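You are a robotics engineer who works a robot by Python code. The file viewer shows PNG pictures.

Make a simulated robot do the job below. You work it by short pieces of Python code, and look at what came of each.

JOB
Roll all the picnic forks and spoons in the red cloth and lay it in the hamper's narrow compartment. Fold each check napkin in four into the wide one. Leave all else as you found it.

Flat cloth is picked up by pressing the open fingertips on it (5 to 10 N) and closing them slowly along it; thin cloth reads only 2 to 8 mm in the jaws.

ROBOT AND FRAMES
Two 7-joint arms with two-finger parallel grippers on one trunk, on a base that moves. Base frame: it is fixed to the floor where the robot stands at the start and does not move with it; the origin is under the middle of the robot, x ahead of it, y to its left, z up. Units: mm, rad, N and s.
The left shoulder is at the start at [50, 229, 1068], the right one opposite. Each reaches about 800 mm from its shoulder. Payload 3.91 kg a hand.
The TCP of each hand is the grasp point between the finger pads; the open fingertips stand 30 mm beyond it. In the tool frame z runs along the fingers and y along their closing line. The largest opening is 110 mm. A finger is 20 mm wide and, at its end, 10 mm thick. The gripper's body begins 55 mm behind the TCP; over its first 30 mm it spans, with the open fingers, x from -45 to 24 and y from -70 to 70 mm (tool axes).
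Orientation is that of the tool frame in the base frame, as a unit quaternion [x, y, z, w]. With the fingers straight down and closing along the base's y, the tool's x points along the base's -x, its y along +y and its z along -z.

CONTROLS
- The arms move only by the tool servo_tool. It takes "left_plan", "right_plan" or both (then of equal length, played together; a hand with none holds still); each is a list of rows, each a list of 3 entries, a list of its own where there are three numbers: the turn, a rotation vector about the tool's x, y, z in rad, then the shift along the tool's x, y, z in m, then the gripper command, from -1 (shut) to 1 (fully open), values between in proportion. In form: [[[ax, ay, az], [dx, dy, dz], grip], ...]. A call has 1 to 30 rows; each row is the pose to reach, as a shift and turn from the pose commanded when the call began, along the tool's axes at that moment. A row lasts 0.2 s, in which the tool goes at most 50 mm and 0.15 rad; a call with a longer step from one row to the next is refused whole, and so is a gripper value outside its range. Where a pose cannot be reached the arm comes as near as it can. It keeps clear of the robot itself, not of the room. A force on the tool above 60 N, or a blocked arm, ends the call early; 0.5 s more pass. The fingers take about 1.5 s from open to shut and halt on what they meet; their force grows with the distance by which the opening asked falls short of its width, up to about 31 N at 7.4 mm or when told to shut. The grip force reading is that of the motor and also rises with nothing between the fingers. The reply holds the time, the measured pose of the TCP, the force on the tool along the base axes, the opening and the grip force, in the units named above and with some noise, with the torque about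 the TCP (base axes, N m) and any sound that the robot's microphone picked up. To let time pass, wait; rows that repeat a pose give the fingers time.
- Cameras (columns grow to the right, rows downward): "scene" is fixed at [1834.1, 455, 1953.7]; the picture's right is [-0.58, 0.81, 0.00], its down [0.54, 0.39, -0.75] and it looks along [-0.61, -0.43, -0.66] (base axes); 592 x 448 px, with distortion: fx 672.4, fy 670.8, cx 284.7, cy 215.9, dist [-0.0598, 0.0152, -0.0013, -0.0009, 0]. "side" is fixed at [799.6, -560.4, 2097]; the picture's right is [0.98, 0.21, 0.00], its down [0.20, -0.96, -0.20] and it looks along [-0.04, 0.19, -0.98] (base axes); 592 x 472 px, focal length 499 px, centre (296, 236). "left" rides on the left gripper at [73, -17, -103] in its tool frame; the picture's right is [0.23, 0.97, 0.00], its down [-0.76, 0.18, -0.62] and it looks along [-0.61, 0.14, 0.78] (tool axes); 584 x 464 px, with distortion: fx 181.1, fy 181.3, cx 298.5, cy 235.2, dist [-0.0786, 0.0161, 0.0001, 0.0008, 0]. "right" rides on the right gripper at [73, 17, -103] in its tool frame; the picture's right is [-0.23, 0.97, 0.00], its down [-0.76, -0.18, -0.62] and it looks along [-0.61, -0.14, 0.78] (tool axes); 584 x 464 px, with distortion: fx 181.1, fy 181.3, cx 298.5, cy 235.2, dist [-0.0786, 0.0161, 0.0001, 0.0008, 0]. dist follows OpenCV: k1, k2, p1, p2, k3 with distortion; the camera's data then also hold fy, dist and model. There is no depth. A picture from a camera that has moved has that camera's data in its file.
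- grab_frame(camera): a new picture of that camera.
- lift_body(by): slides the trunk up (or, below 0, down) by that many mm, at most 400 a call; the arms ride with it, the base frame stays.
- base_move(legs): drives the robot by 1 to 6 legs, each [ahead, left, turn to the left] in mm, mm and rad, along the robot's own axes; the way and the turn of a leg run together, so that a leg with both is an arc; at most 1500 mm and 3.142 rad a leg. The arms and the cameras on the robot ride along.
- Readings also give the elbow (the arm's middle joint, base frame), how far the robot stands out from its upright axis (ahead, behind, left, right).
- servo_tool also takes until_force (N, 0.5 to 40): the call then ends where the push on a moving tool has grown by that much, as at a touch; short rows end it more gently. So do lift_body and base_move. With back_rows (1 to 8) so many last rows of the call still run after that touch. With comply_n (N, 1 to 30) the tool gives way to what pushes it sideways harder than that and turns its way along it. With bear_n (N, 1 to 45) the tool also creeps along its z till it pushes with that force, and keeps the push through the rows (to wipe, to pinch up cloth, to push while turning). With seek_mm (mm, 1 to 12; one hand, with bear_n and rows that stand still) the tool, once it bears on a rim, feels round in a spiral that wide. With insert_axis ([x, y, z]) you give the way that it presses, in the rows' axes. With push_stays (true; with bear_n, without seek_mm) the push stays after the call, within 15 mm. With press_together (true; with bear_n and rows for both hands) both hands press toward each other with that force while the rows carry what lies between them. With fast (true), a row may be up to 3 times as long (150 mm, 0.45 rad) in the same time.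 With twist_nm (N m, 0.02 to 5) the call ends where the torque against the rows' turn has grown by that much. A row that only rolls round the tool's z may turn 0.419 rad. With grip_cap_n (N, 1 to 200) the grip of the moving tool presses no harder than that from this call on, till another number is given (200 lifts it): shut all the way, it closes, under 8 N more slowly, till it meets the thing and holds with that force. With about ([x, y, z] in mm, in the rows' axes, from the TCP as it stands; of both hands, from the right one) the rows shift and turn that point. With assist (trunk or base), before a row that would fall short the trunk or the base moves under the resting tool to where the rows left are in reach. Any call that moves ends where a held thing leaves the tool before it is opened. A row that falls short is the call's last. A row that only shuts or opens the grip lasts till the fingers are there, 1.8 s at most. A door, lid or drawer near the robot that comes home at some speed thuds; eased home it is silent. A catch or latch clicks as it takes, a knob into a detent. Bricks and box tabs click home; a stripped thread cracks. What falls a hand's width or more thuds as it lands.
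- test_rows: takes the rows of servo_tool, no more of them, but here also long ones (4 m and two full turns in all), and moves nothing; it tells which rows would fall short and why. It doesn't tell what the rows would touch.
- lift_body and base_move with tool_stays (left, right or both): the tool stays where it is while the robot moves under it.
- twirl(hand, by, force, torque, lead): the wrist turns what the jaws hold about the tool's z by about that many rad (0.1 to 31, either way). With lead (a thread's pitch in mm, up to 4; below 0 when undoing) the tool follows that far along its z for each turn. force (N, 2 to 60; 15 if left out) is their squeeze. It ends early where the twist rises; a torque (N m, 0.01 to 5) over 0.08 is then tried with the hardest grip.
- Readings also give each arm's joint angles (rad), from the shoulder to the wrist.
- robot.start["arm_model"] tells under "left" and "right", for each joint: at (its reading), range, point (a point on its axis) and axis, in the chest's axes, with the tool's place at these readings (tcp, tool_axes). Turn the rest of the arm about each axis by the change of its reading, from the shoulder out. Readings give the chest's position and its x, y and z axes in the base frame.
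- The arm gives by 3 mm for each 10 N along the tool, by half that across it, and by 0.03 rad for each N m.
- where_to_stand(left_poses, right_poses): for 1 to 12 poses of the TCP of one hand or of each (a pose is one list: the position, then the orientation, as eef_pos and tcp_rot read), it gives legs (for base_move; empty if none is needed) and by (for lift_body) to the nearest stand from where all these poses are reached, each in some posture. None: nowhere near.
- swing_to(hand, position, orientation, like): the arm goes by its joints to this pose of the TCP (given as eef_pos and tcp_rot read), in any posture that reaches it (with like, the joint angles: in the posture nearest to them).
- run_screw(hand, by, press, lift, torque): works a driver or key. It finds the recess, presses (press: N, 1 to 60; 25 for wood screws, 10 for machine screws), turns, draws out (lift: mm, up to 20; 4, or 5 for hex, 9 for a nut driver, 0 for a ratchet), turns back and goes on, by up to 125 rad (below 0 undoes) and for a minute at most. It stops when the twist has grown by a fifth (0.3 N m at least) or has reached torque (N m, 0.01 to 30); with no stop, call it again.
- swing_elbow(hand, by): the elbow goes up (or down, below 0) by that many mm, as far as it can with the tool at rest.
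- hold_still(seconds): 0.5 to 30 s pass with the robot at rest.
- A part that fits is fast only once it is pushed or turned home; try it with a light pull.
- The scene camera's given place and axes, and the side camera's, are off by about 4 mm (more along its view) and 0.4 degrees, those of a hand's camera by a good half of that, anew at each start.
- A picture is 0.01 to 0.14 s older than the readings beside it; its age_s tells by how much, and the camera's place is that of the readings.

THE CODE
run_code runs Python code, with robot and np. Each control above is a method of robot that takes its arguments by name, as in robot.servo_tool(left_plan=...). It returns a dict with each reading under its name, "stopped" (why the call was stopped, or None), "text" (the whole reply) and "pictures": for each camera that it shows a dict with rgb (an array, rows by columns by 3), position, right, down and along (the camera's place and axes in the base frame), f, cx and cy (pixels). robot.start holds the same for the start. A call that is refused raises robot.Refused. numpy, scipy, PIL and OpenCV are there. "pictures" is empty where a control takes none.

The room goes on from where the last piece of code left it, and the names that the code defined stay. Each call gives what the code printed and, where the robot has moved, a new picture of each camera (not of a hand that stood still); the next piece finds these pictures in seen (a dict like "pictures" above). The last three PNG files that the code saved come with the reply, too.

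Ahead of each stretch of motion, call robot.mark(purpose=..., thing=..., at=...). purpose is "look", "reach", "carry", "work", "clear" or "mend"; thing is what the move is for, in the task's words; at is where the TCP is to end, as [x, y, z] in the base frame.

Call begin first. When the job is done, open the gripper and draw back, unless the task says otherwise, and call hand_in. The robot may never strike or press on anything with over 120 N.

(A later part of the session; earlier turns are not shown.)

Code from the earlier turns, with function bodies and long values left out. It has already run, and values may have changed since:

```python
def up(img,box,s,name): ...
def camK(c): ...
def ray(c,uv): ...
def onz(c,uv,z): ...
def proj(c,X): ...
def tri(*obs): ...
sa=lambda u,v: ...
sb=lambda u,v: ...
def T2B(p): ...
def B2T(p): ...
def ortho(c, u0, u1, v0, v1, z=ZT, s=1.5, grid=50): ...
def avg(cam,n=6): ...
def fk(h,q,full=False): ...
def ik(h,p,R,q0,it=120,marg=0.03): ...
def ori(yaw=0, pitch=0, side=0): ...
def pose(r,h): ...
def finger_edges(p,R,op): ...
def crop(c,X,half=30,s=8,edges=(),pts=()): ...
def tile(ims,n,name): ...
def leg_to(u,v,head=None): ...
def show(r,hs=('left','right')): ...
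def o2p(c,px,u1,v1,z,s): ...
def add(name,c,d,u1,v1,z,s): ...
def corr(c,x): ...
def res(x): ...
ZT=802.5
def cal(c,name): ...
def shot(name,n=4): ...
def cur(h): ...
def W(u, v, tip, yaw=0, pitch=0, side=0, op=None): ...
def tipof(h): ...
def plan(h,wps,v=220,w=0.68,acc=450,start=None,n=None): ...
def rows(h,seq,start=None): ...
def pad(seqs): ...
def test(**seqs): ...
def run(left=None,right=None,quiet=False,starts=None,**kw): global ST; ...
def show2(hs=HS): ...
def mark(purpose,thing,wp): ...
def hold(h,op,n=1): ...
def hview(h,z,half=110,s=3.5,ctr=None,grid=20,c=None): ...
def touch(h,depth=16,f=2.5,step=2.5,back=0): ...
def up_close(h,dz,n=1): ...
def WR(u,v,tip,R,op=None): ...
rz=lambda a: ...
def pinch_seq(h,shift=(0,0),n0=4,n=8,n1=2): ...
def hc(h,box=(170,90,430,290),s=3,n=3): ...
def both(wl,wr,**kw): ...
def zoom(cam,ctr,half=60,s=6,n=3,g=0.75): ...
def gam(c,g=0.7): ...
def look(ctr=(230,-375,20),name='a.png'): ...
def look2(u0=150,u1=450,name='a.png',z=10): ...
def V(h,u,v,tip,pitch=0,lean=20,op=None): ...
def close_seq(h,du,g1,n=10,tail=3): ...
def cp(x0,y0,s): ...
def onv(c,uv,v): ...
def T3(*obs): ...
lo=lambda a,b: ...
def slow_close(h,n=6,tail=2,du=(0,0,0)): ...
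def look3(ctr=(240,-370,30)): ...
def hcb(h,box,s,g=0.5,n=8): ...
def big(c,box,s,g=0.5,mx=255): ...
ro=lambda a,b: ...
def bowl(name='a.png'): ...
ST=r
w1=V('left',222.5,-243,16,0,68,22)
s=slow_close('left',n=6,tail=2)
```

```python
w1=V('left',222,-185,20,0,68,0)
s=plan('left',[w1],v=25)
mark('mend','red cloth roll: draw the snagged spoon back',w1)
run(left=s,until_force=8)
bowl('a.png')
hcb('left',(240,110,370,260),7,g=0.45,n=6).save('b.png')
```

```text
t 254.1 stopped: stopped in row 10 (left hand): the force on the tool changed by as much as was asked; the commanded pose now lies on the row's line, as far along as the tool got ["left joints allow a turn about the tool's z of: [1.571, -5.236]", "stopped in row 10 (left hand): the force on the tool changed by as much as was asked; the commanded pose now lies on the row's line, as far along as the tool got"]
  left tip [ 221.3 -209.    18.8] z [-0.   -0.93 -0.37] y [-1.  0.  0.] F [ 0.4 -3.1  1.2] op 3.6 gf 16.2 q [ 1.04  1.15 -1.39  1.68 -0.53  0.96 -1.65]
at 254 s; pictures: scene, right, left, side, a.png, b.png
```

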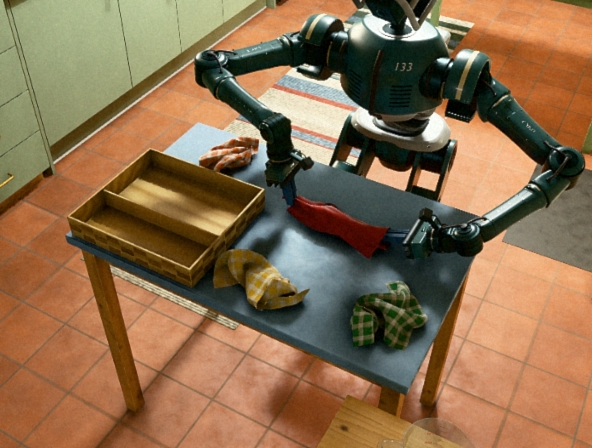

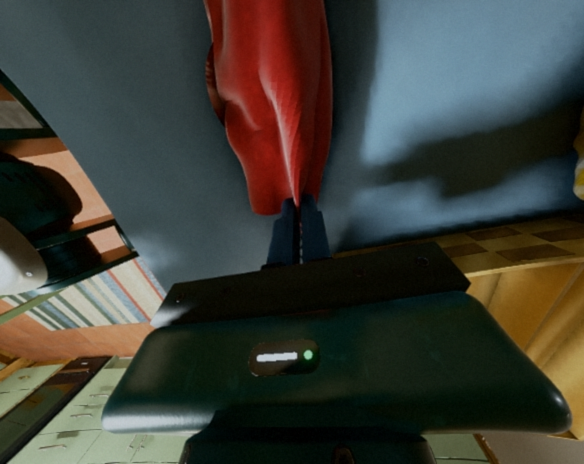

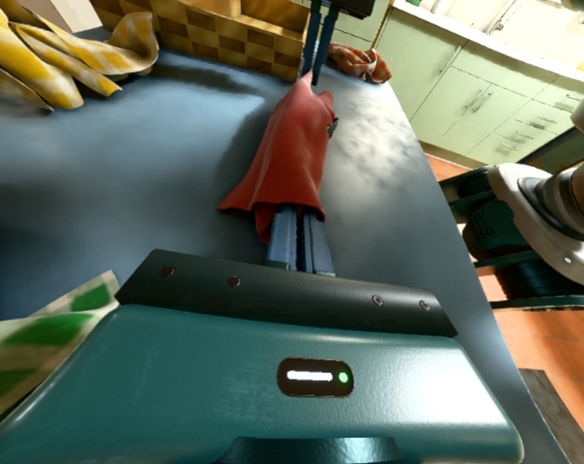

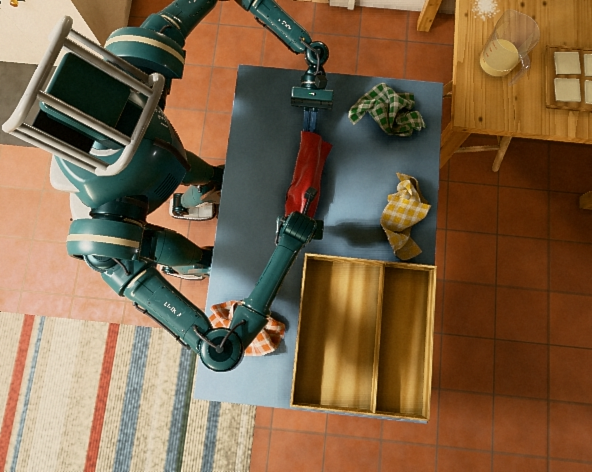

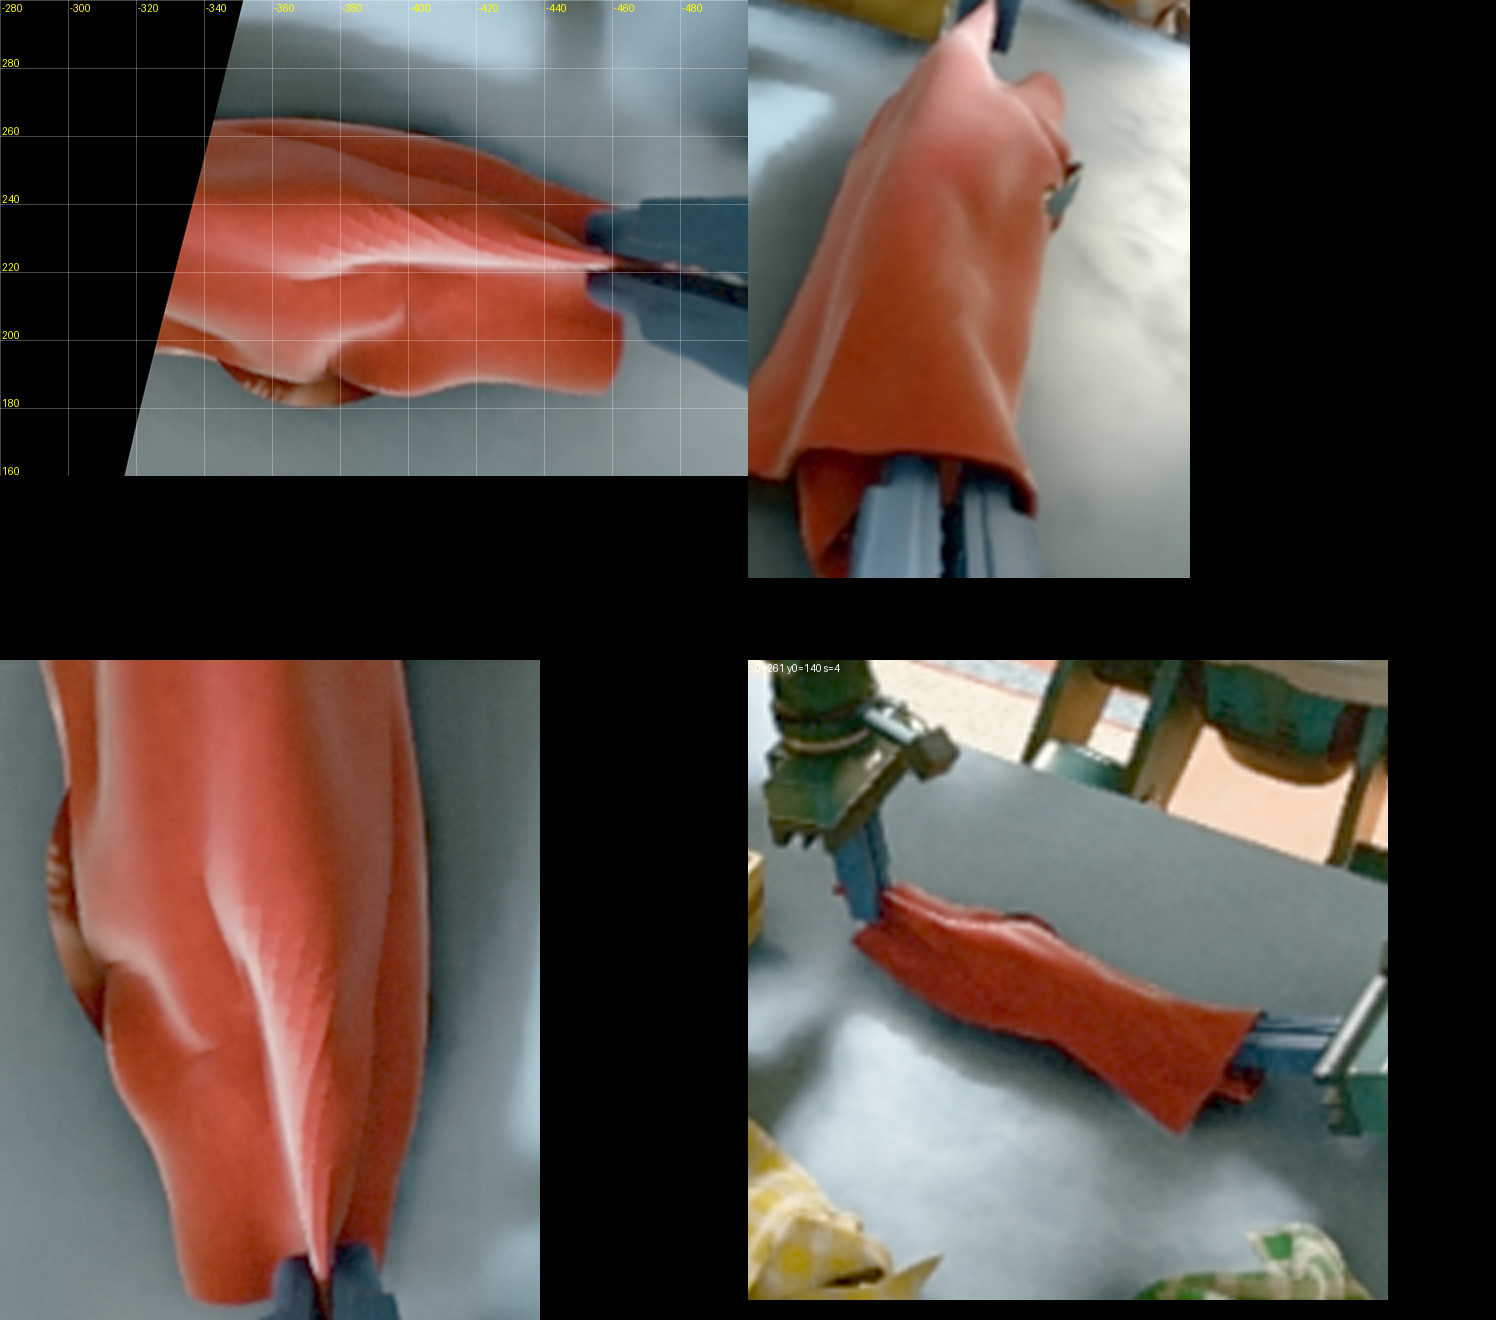

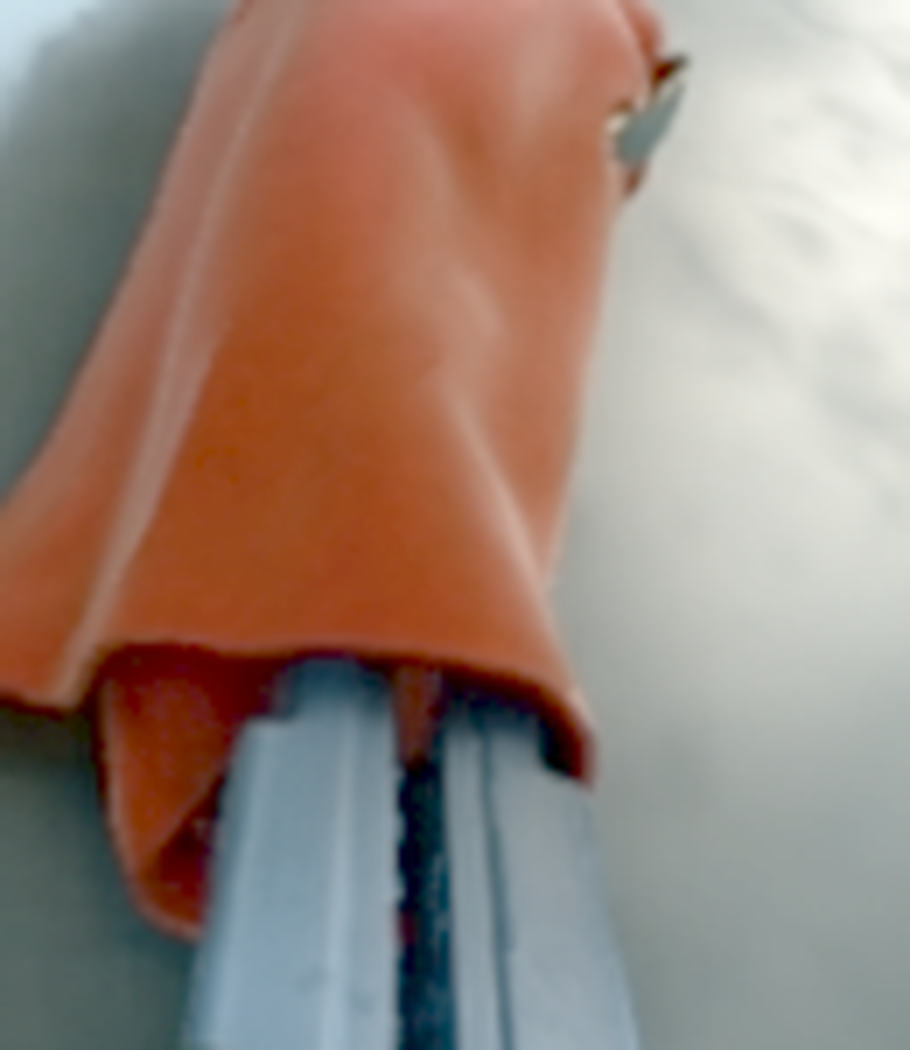

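```python
w1=V('left',221.3,-172,22,0,68,0)
s=plan('left',[w1],v=14)
print(len(s))
mark('mend','red cloth roll: draw the snagged spoon back',w1)
run(left=s,until_force=15)
show2()
bowl('a.png')
hcb('left',(240,90,370,260),6,g=0.45,n=6).save('b.png')
```

```text
14
t 257.1 stopped: stopped in row 13 (left hand): the force on the tool changed by as much as was asked; the commanded pose now lies on the row's line, as far along as the tool got ["left joints allow a turn about the tool's z of: [1.396, -5.061]", "stopped in row 13 (left hand): the force on the tool changed by as much as was asked; the commanded pose now lies on the row's line, as far along as the tool got"]
  left tip [ 221.  -189.2   20. ] z [-0.01 -0.93 -0.37] y [-1.    0.01  0.  ] F [ 0.1 -4.8  0.9] op 3.6 gf 15.7 q [ 1.02  1.17 -1.37  1.65 -0.51  1.02 -1.68]
t 257.1 stopped: stopped in row 13 (left hand): the force on the tool changed by as much as was asked; the commanded pose now lies on the row's line, as far along as the tool got ["left joints allow a turn about the tool's z of: [1.396, -5.061]", "stopped in row 13 (left hand): the force on the tool changed by as much as was asked; the commanded pose now lies on the row's line, as far along as the tool got"]
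  left tip [ 221.  -189.2   20. ] z [-0.01 -0.93 -0.37] y [-1.    0.01  0.  ] F [ 0.1 -4.8  0.9] op 3.6 gf 15.7 q [ 1.02  1.17 -1.37  1.65 -0.51  1.02 -1.68]
  right tip [ 222.8 -453.    28. ] z [-0.    0.23 -0.97] y [ 1.    0.01 -0.  ] F [-0.3  4.1 -0.6] op 3.6 gf 16.1 q [ 1.59  0.65 -1.65  1.85 -1.48  1.29 -0.4 ]
at 258 s; pictures: scene, right, left, side, a.png, b.png
```

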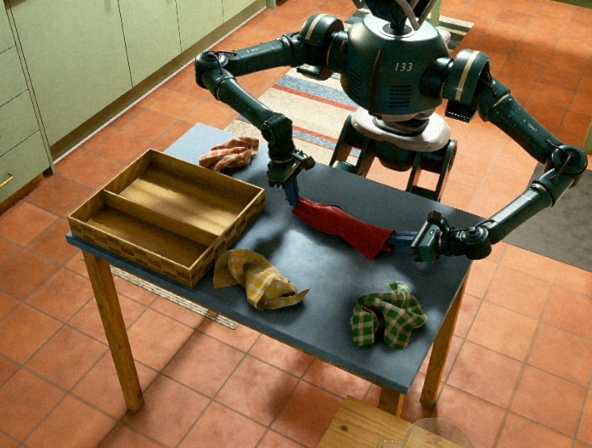

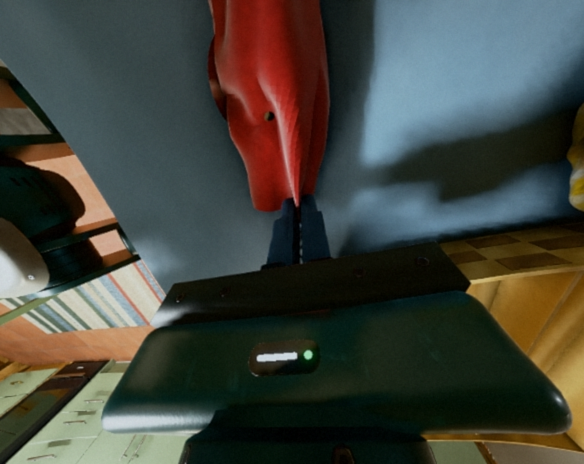

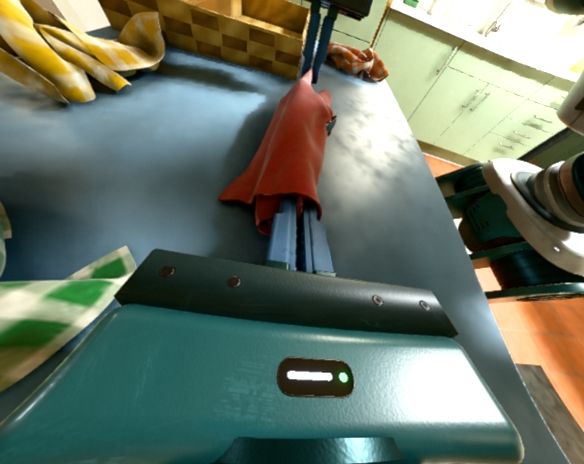

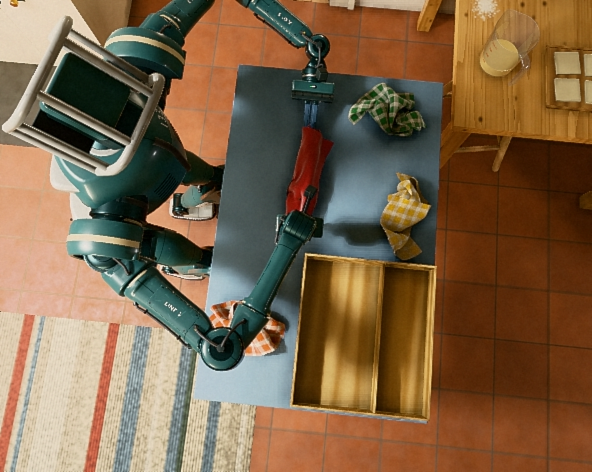

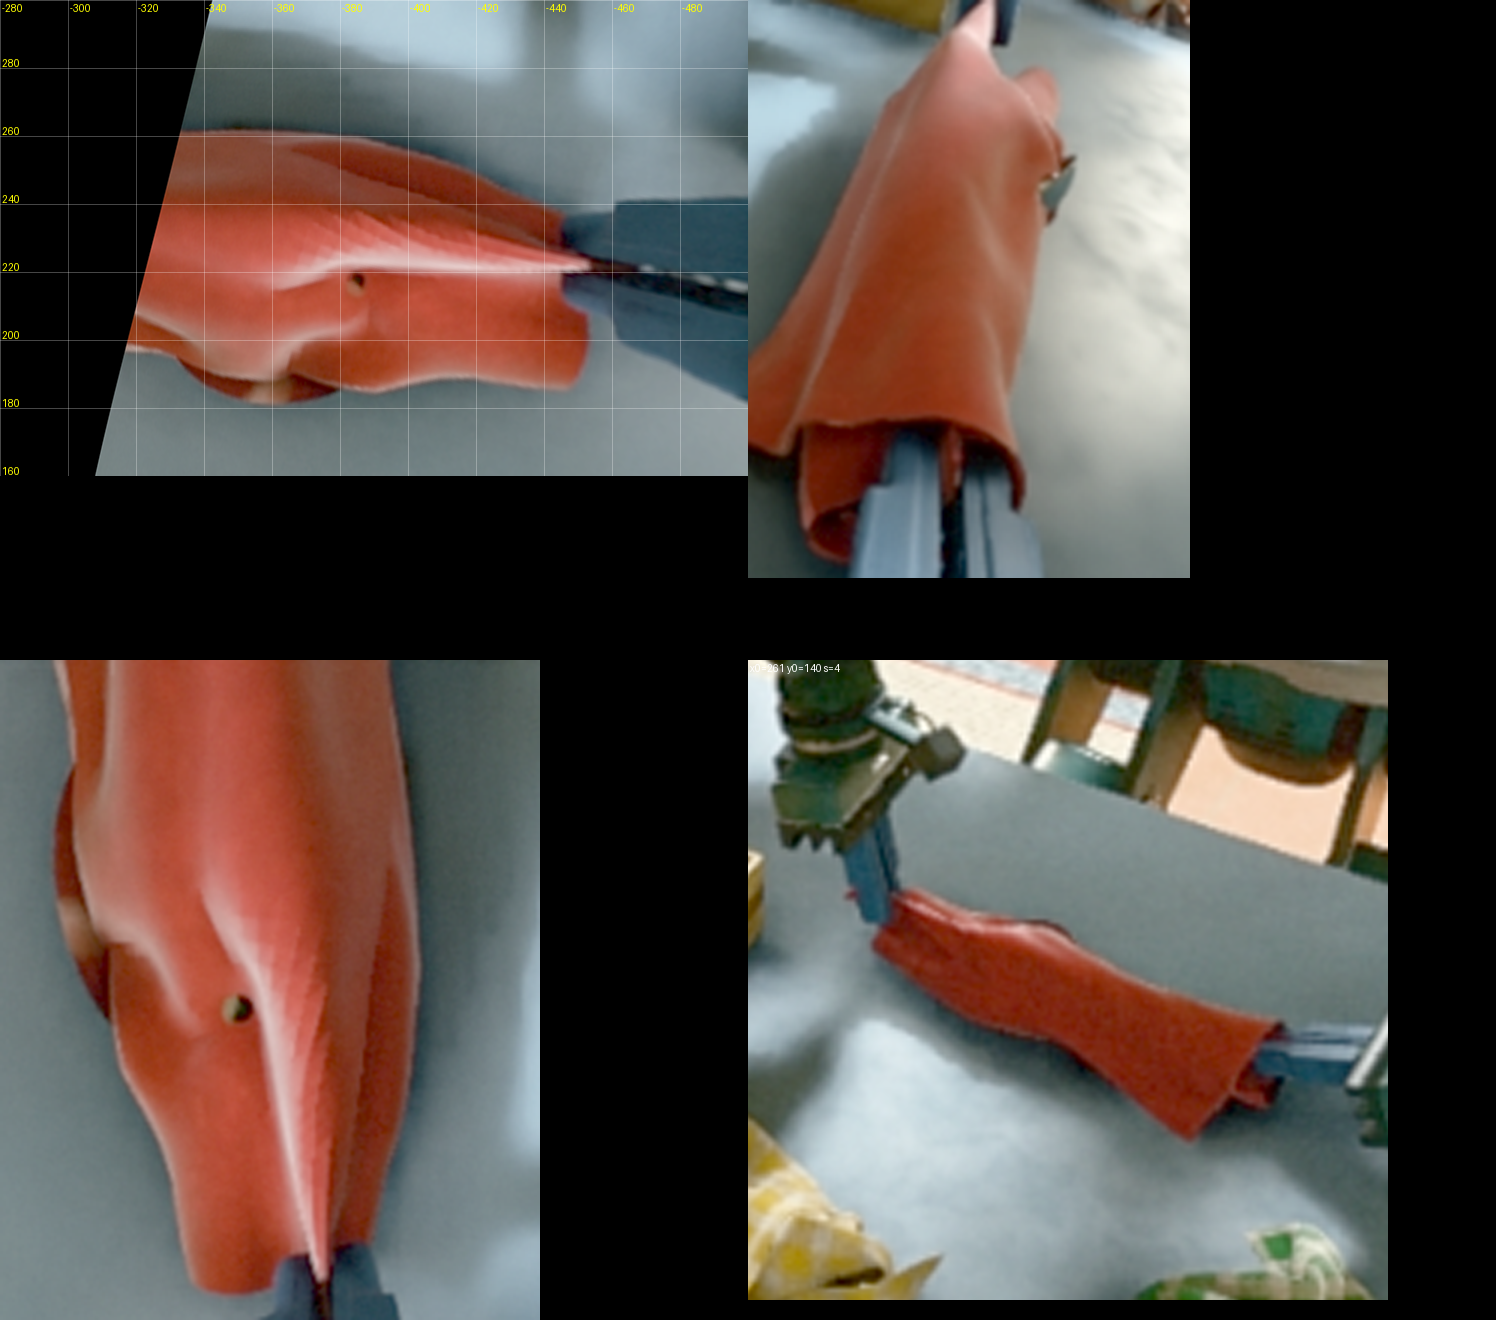

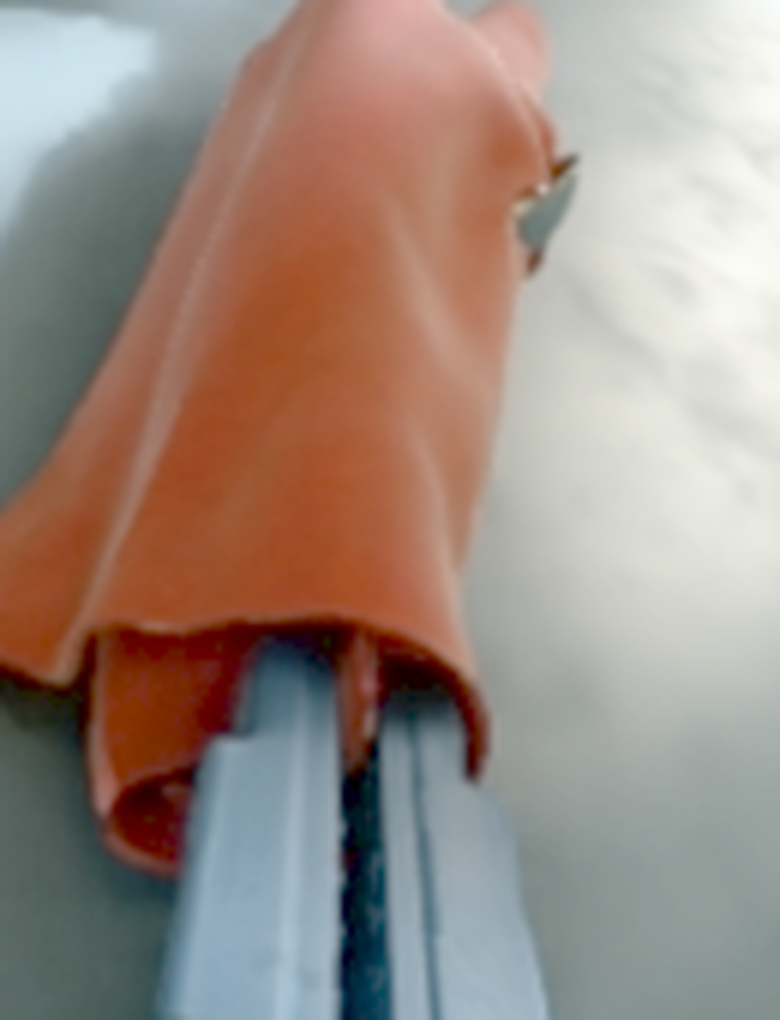

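```python
pL,RL=cur('left');pR,RR=cur('right')
wl=[(pL,RL,12.),V('left',221,-160,33,0,66,14),V('left',228,-150,70,0,40,55),V('left',235,-178,72,0,4,96)]
wr=[(pR,RR,14.),V('right',219,-452,44,0,9,40),V('right',213,-450,52,0,4,72)]
sl=hold('left',12.,2)+plan('left',wl[1:],start=(pL,RL,12.),v=150)
sr=hold('right',0.,2)+hold('right',14.,1)+plan('right',wr[1:],start=(pR,RR,14.),v=60,n=len(sl)-3)
print(len(sl),len(sr));test(left=sl,right=sr)
```

```text
13 13
13 rows: every row is in reach
at 258 s; pictures: scene, side
```

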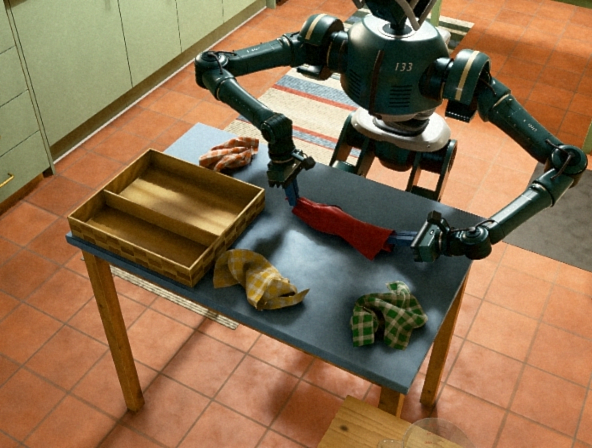

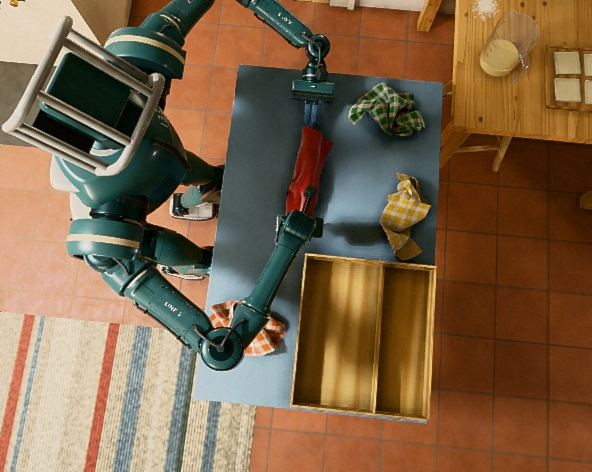

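```python
mark('reach','red cloth roll: both empty ends',wl[-1])
run(left=sl,right=sr,grip_cap_n=200)
Lc=shot('left',4);Rc=shot('right',4);S=shot('side',5)
tile([ortho(gam(Lc,.5),150,330,-320,-130,z=ZT+15,s=3.4,grid=20),ortho(gam(Rc,.5),150,330,-510,-320,z=ZT+15,s=3.4,grid=20),zoom('scene',(222,-220,20),45,7,n=5,g=0.55),zoom('scene',(222,-400,20),45,7,n=5,g=0.55)],2,'a.png')
```

```text
t 261.9 stopped: None ["left joints allow a turn about the tool's z of: [2.443, -3.491]", "right joints allow a turn about the tool's z of: [3.316, -2.618]"]
  left tip [ 235.7 -176.6   72. ] z [ 0.   -0.05 -1.  ] y [-1.   -0.02 -0.  ] F [ 0.2 -0.4 -0.2] op 95.7 gf 0.1 q [ 1.63  0.86 -1.54  1.86 -1.49  1.58 -0.55]
  right tip [ 213.  -451.8   52.3] z [ 0.    0.06 -1.  ] y [1. 0. 0.] F [-0.2  0.1 -0.3] op 71.8 gf 0.0 q [ 1.68  0.55 -1.67  1.85 -1.47  1.45 -0.29]
at 264 s; pictures: scene, right, left, side, a.png
```

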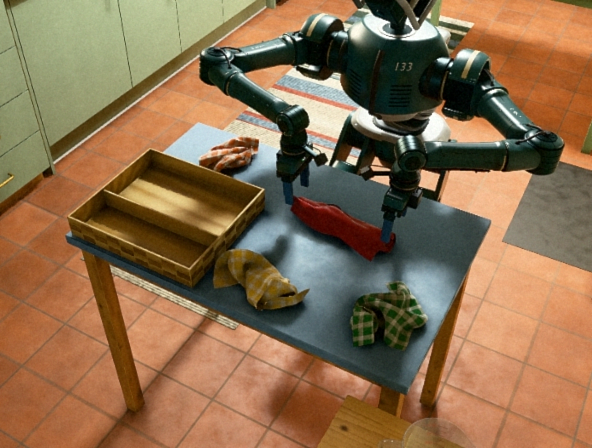

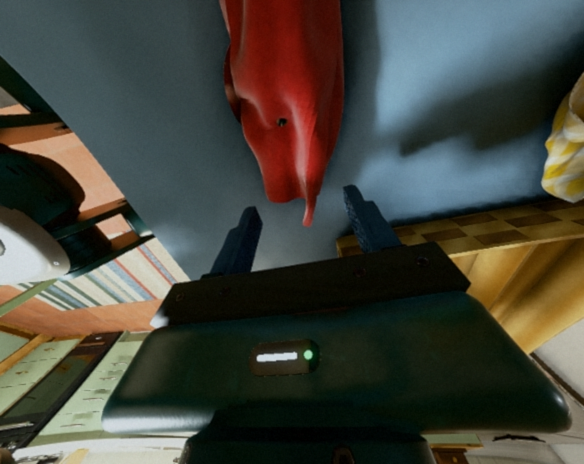

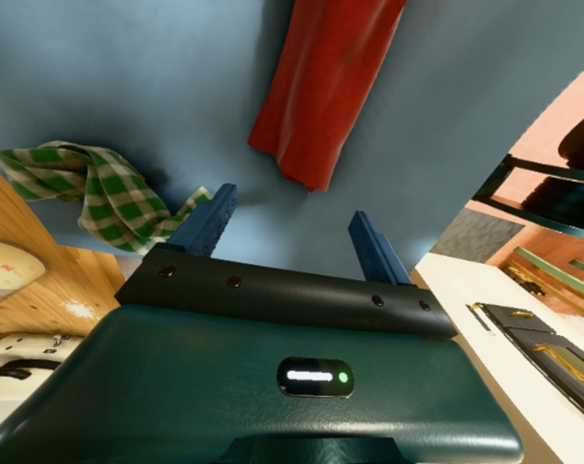

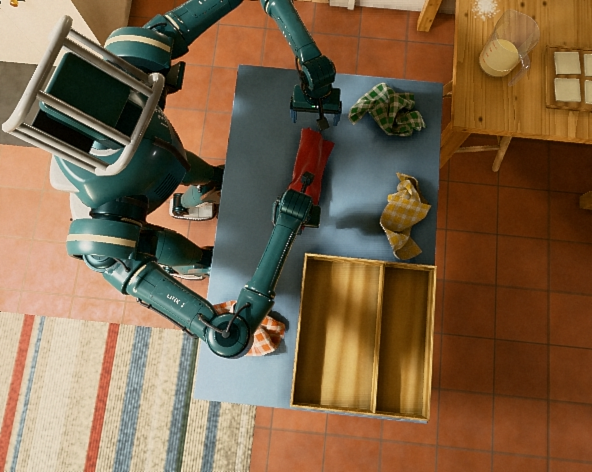

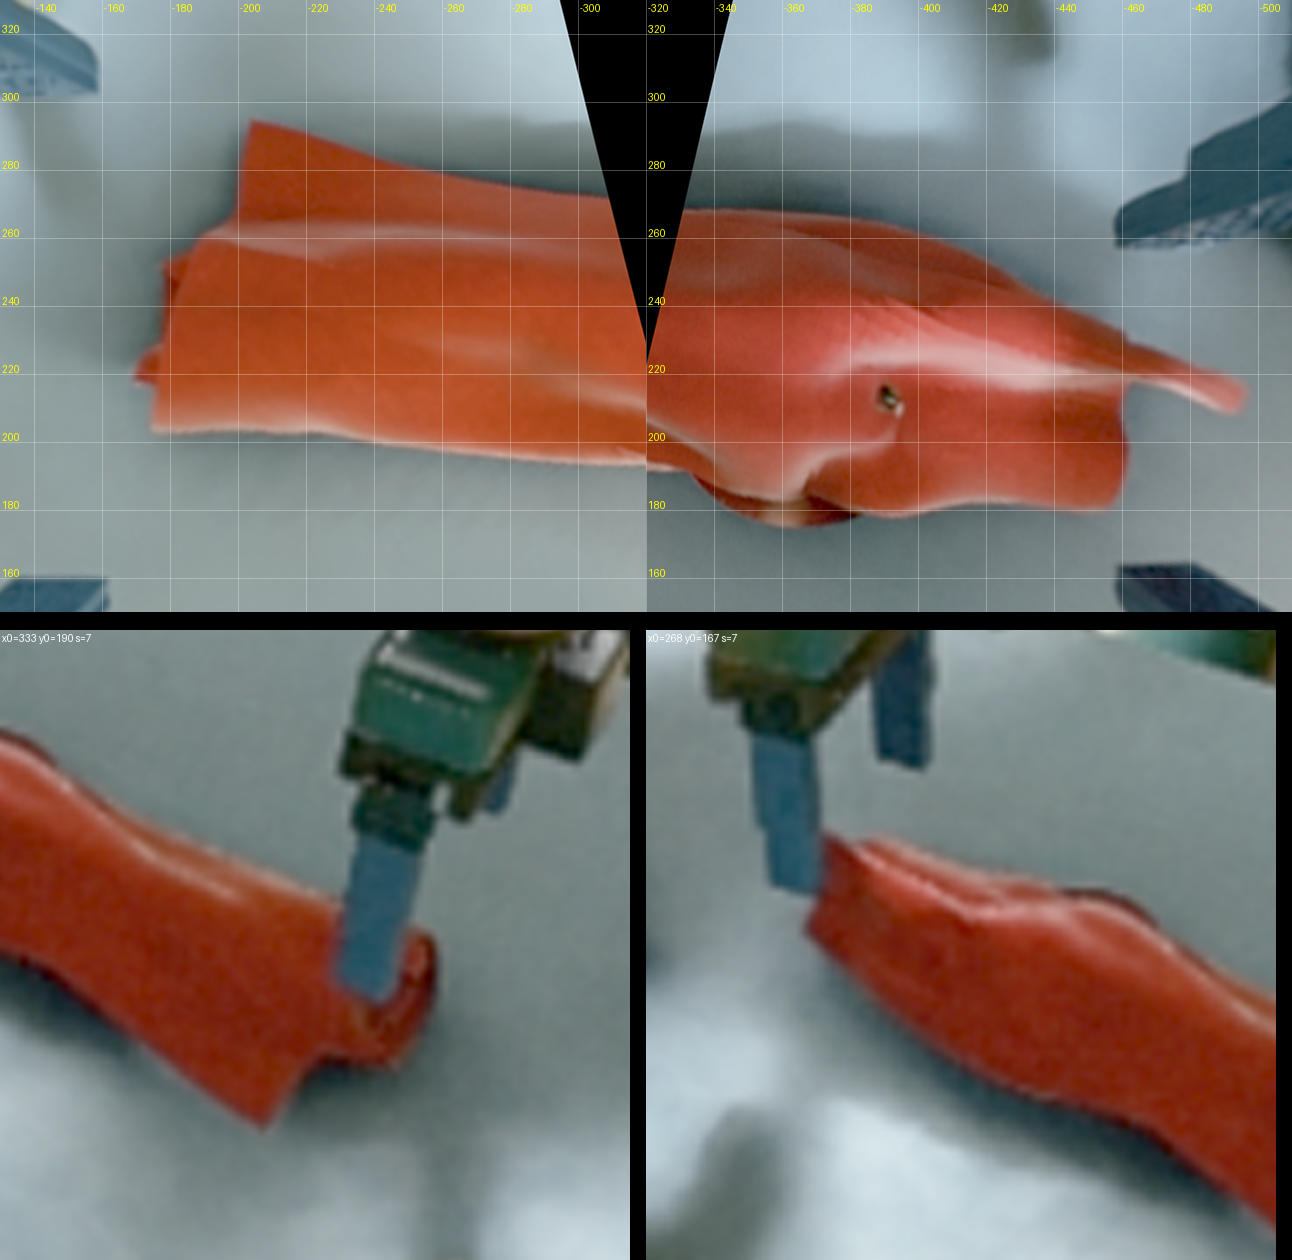

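```python
wl=[V('left',232,-190,40,0,3,78),V('left',232,-191,0.5,0,3,78)]
wr=[V('right',210,-447,30,0,3,74),V('right',210,-446,3,0,3,74)]
d=both(wl,wr,v=110)
def closing(w,n=6,tail=2): return [(w[0],w[1],w[2]*(1-(i+1)/n)) for i in range(n)]+[(w[0],w[1],0.)]*tail
mark('reach','red cloth roll: both empty ends',wl[-1])
run(**d)
if not ST['stopped']:
    run(left=slow_close('left',8,2),right=slow_close('right',8,2),grip_cap_n=14)
Lc=shot('left',3);Rc=shot('right',3)
tile([hcb('left',(200,0,400,260),2.6,g=.6,n=3),hcb('right',(190,0,390,260),2.6,g=.6,n=3),zoom('scene',(222,-220,20),45,7,n=5,g=0.55),zoom('scene',(222,-400,20),45,7,n=5,g=0.55)],2,'a.png')
```

```text
t 265.3 stopped: None ["left joints allow a turn about the tool's z of: [2.443, -3.491]", "right joints allow a turn about the tool's z of: [3.142, -2.618]"]
  left tip [ 231.8 -191.8    0.8] z [-0.   -0.06 -1.  ] y [-1. -0.  0.] F [ 0.3 -0.5  0.3] op 78.3 gf 0.1 q [ 1.5   0.83 -1.6   1.86 -1.61  1.46 -0.53]
  right tip [ 209.4 -446.1    3.1] z [-0.    0.05 -1.  ] y [ 1.  0. -0.] F [-0.3  0.1  0. ] op 74.6 gf 0.1 q [ 1.6   0.52 -1.72  1.84 -1.57  1.38 -0.26]
t 271.1 stopped: None ["left joints allow a turn about the tool's z of: [2.443, -3.491]", "right joints allow a turn about the tool's z of: [3.142, -2.618]"]
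  left tip [ 232.5 -192.9    3. ] z [-0.   -0.06 -1.  ] y [-1.  0.  0.] F [ 0.6 -1.3  4.8] op 7.8 gf 17.3 q [ 1.5   0.83 -1.6   1.86 -1.61  1.45 -0.53]
  right tip [ 209.9 -445.2    3.5] z [-0.    0.05 -1.  ] y [ 1.  0. -0.] F [0.2 0.9 1.9] op 7.8 gf 13.8 q [ 1.6   0.52 -1.72  1.84 -1.57  1.38 -0.26]
at 271 s; pictures: scene, right, left, side, a.png
```

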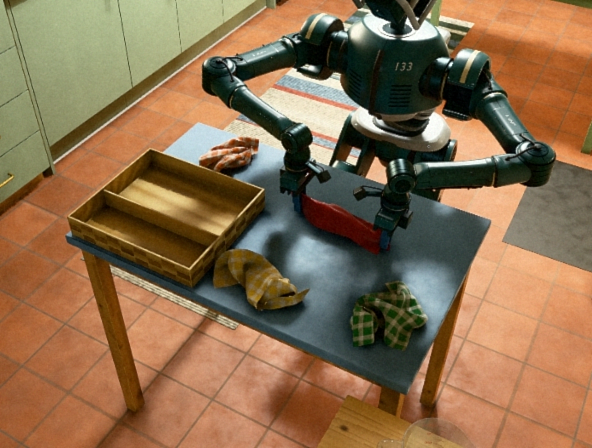

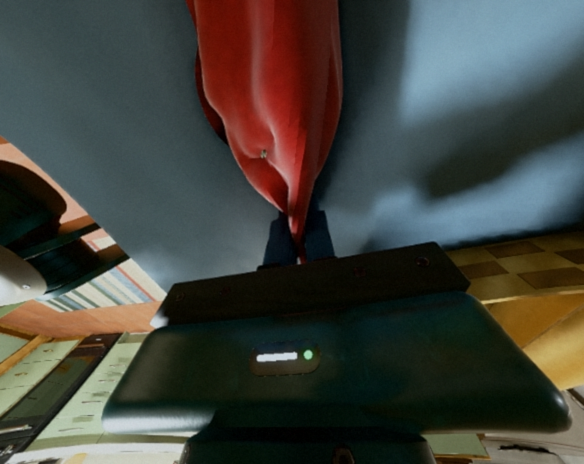

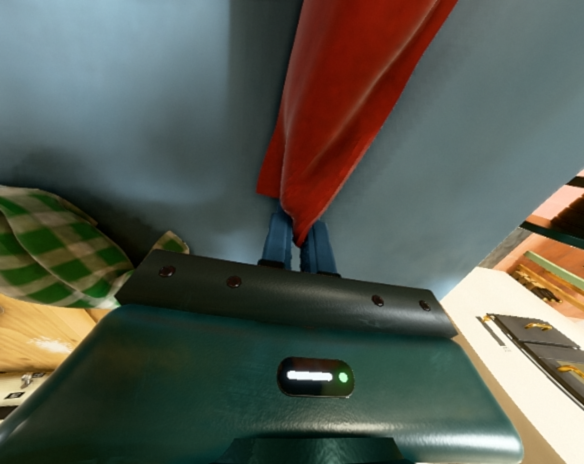

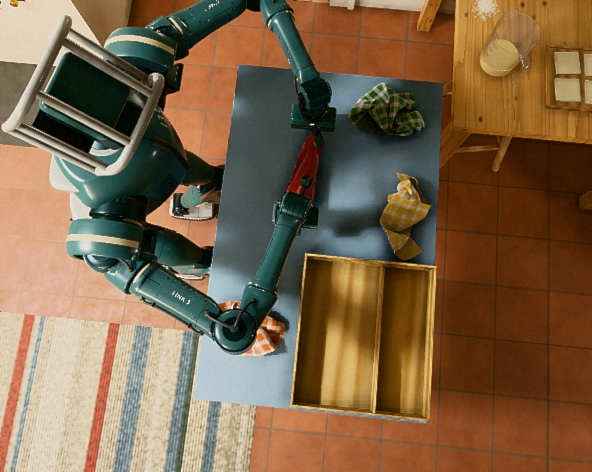

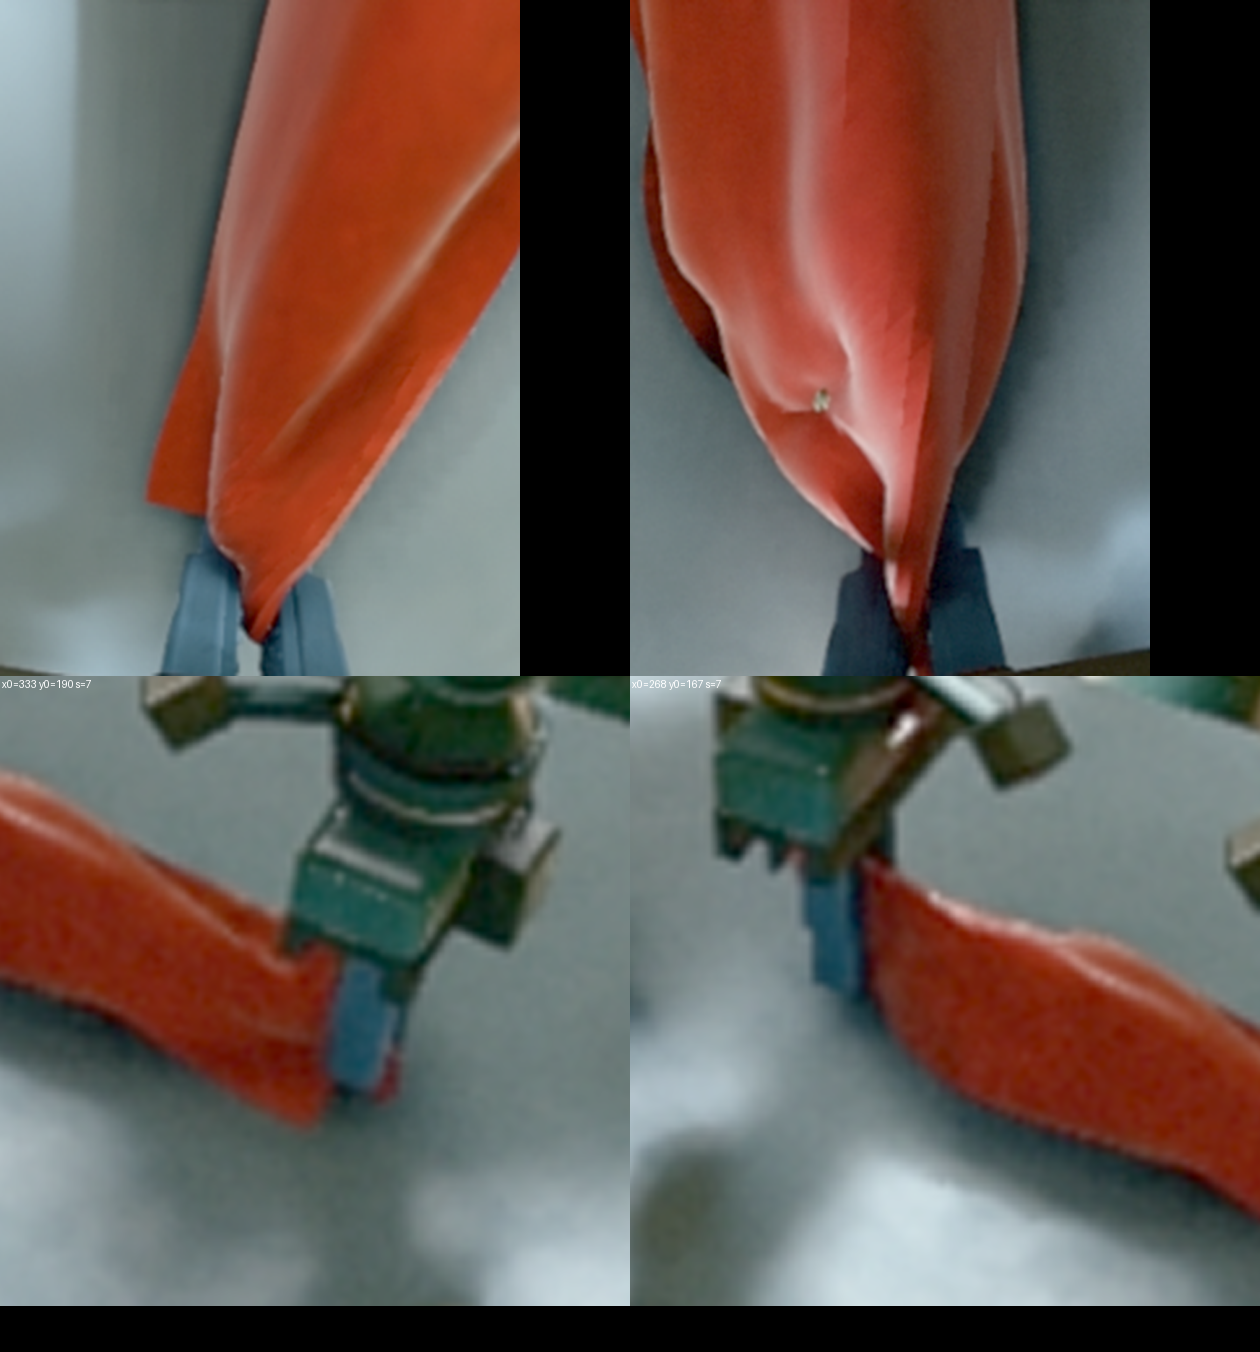

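```python
wl=[V('left',234,-194,45,0,3,0),V('left',290,-212,135,6,1,0)]
wr=[V('right',216,-447,47,0,3,0),V('right',290,-466,137,6,1,0)]
d=both(wl,wr,v=130)
test(**d)
mark('carry','red cloth roll',wl[-1])
run(**d)
tile([hcb('left',(200,0,400,260),2.6,g=.6,n=3),hcb('right',(190,0,390,260),2.6,g=.6,n=3),zoom('scene',(290,-330,140),80,4,n=5,g=0.55),zoom('side',(290,-330,140),80,4,n=5,g=0.55)],2,'a.png')
```

```text
8 rows: every row is in reach
t 273.2 stopped: None ["left joints allow a turn about the tool's z of: [2.443, -3.491]", "right joints allow a turn about the tool's z of: [3.491, -2.443]"]
  left tip [ 289.7 -212.3  132.2] z [ 0.1  -0.01 -1.  ] y [-1.   0.  -0.1] F [ 0.5 -2.6 -1.2] op 7.8 gf 16.8 q [ 1.74  0.66 -1.51  1.65 -1.5   1.66 -0.57]
  right tip [ 290.2 -467.   136.7] z [ 0.1   0.02 -0.99] y [ 0.99 -0.    0.1 ] F [-0.1  2.4 -2. ] op 7.8 gf 13.4 q [ 1.82  0.48 -1.6   1.57 -1.44  1.59 -0.48]
at 273 s; pictures: scene, right, left, side, a.png
```

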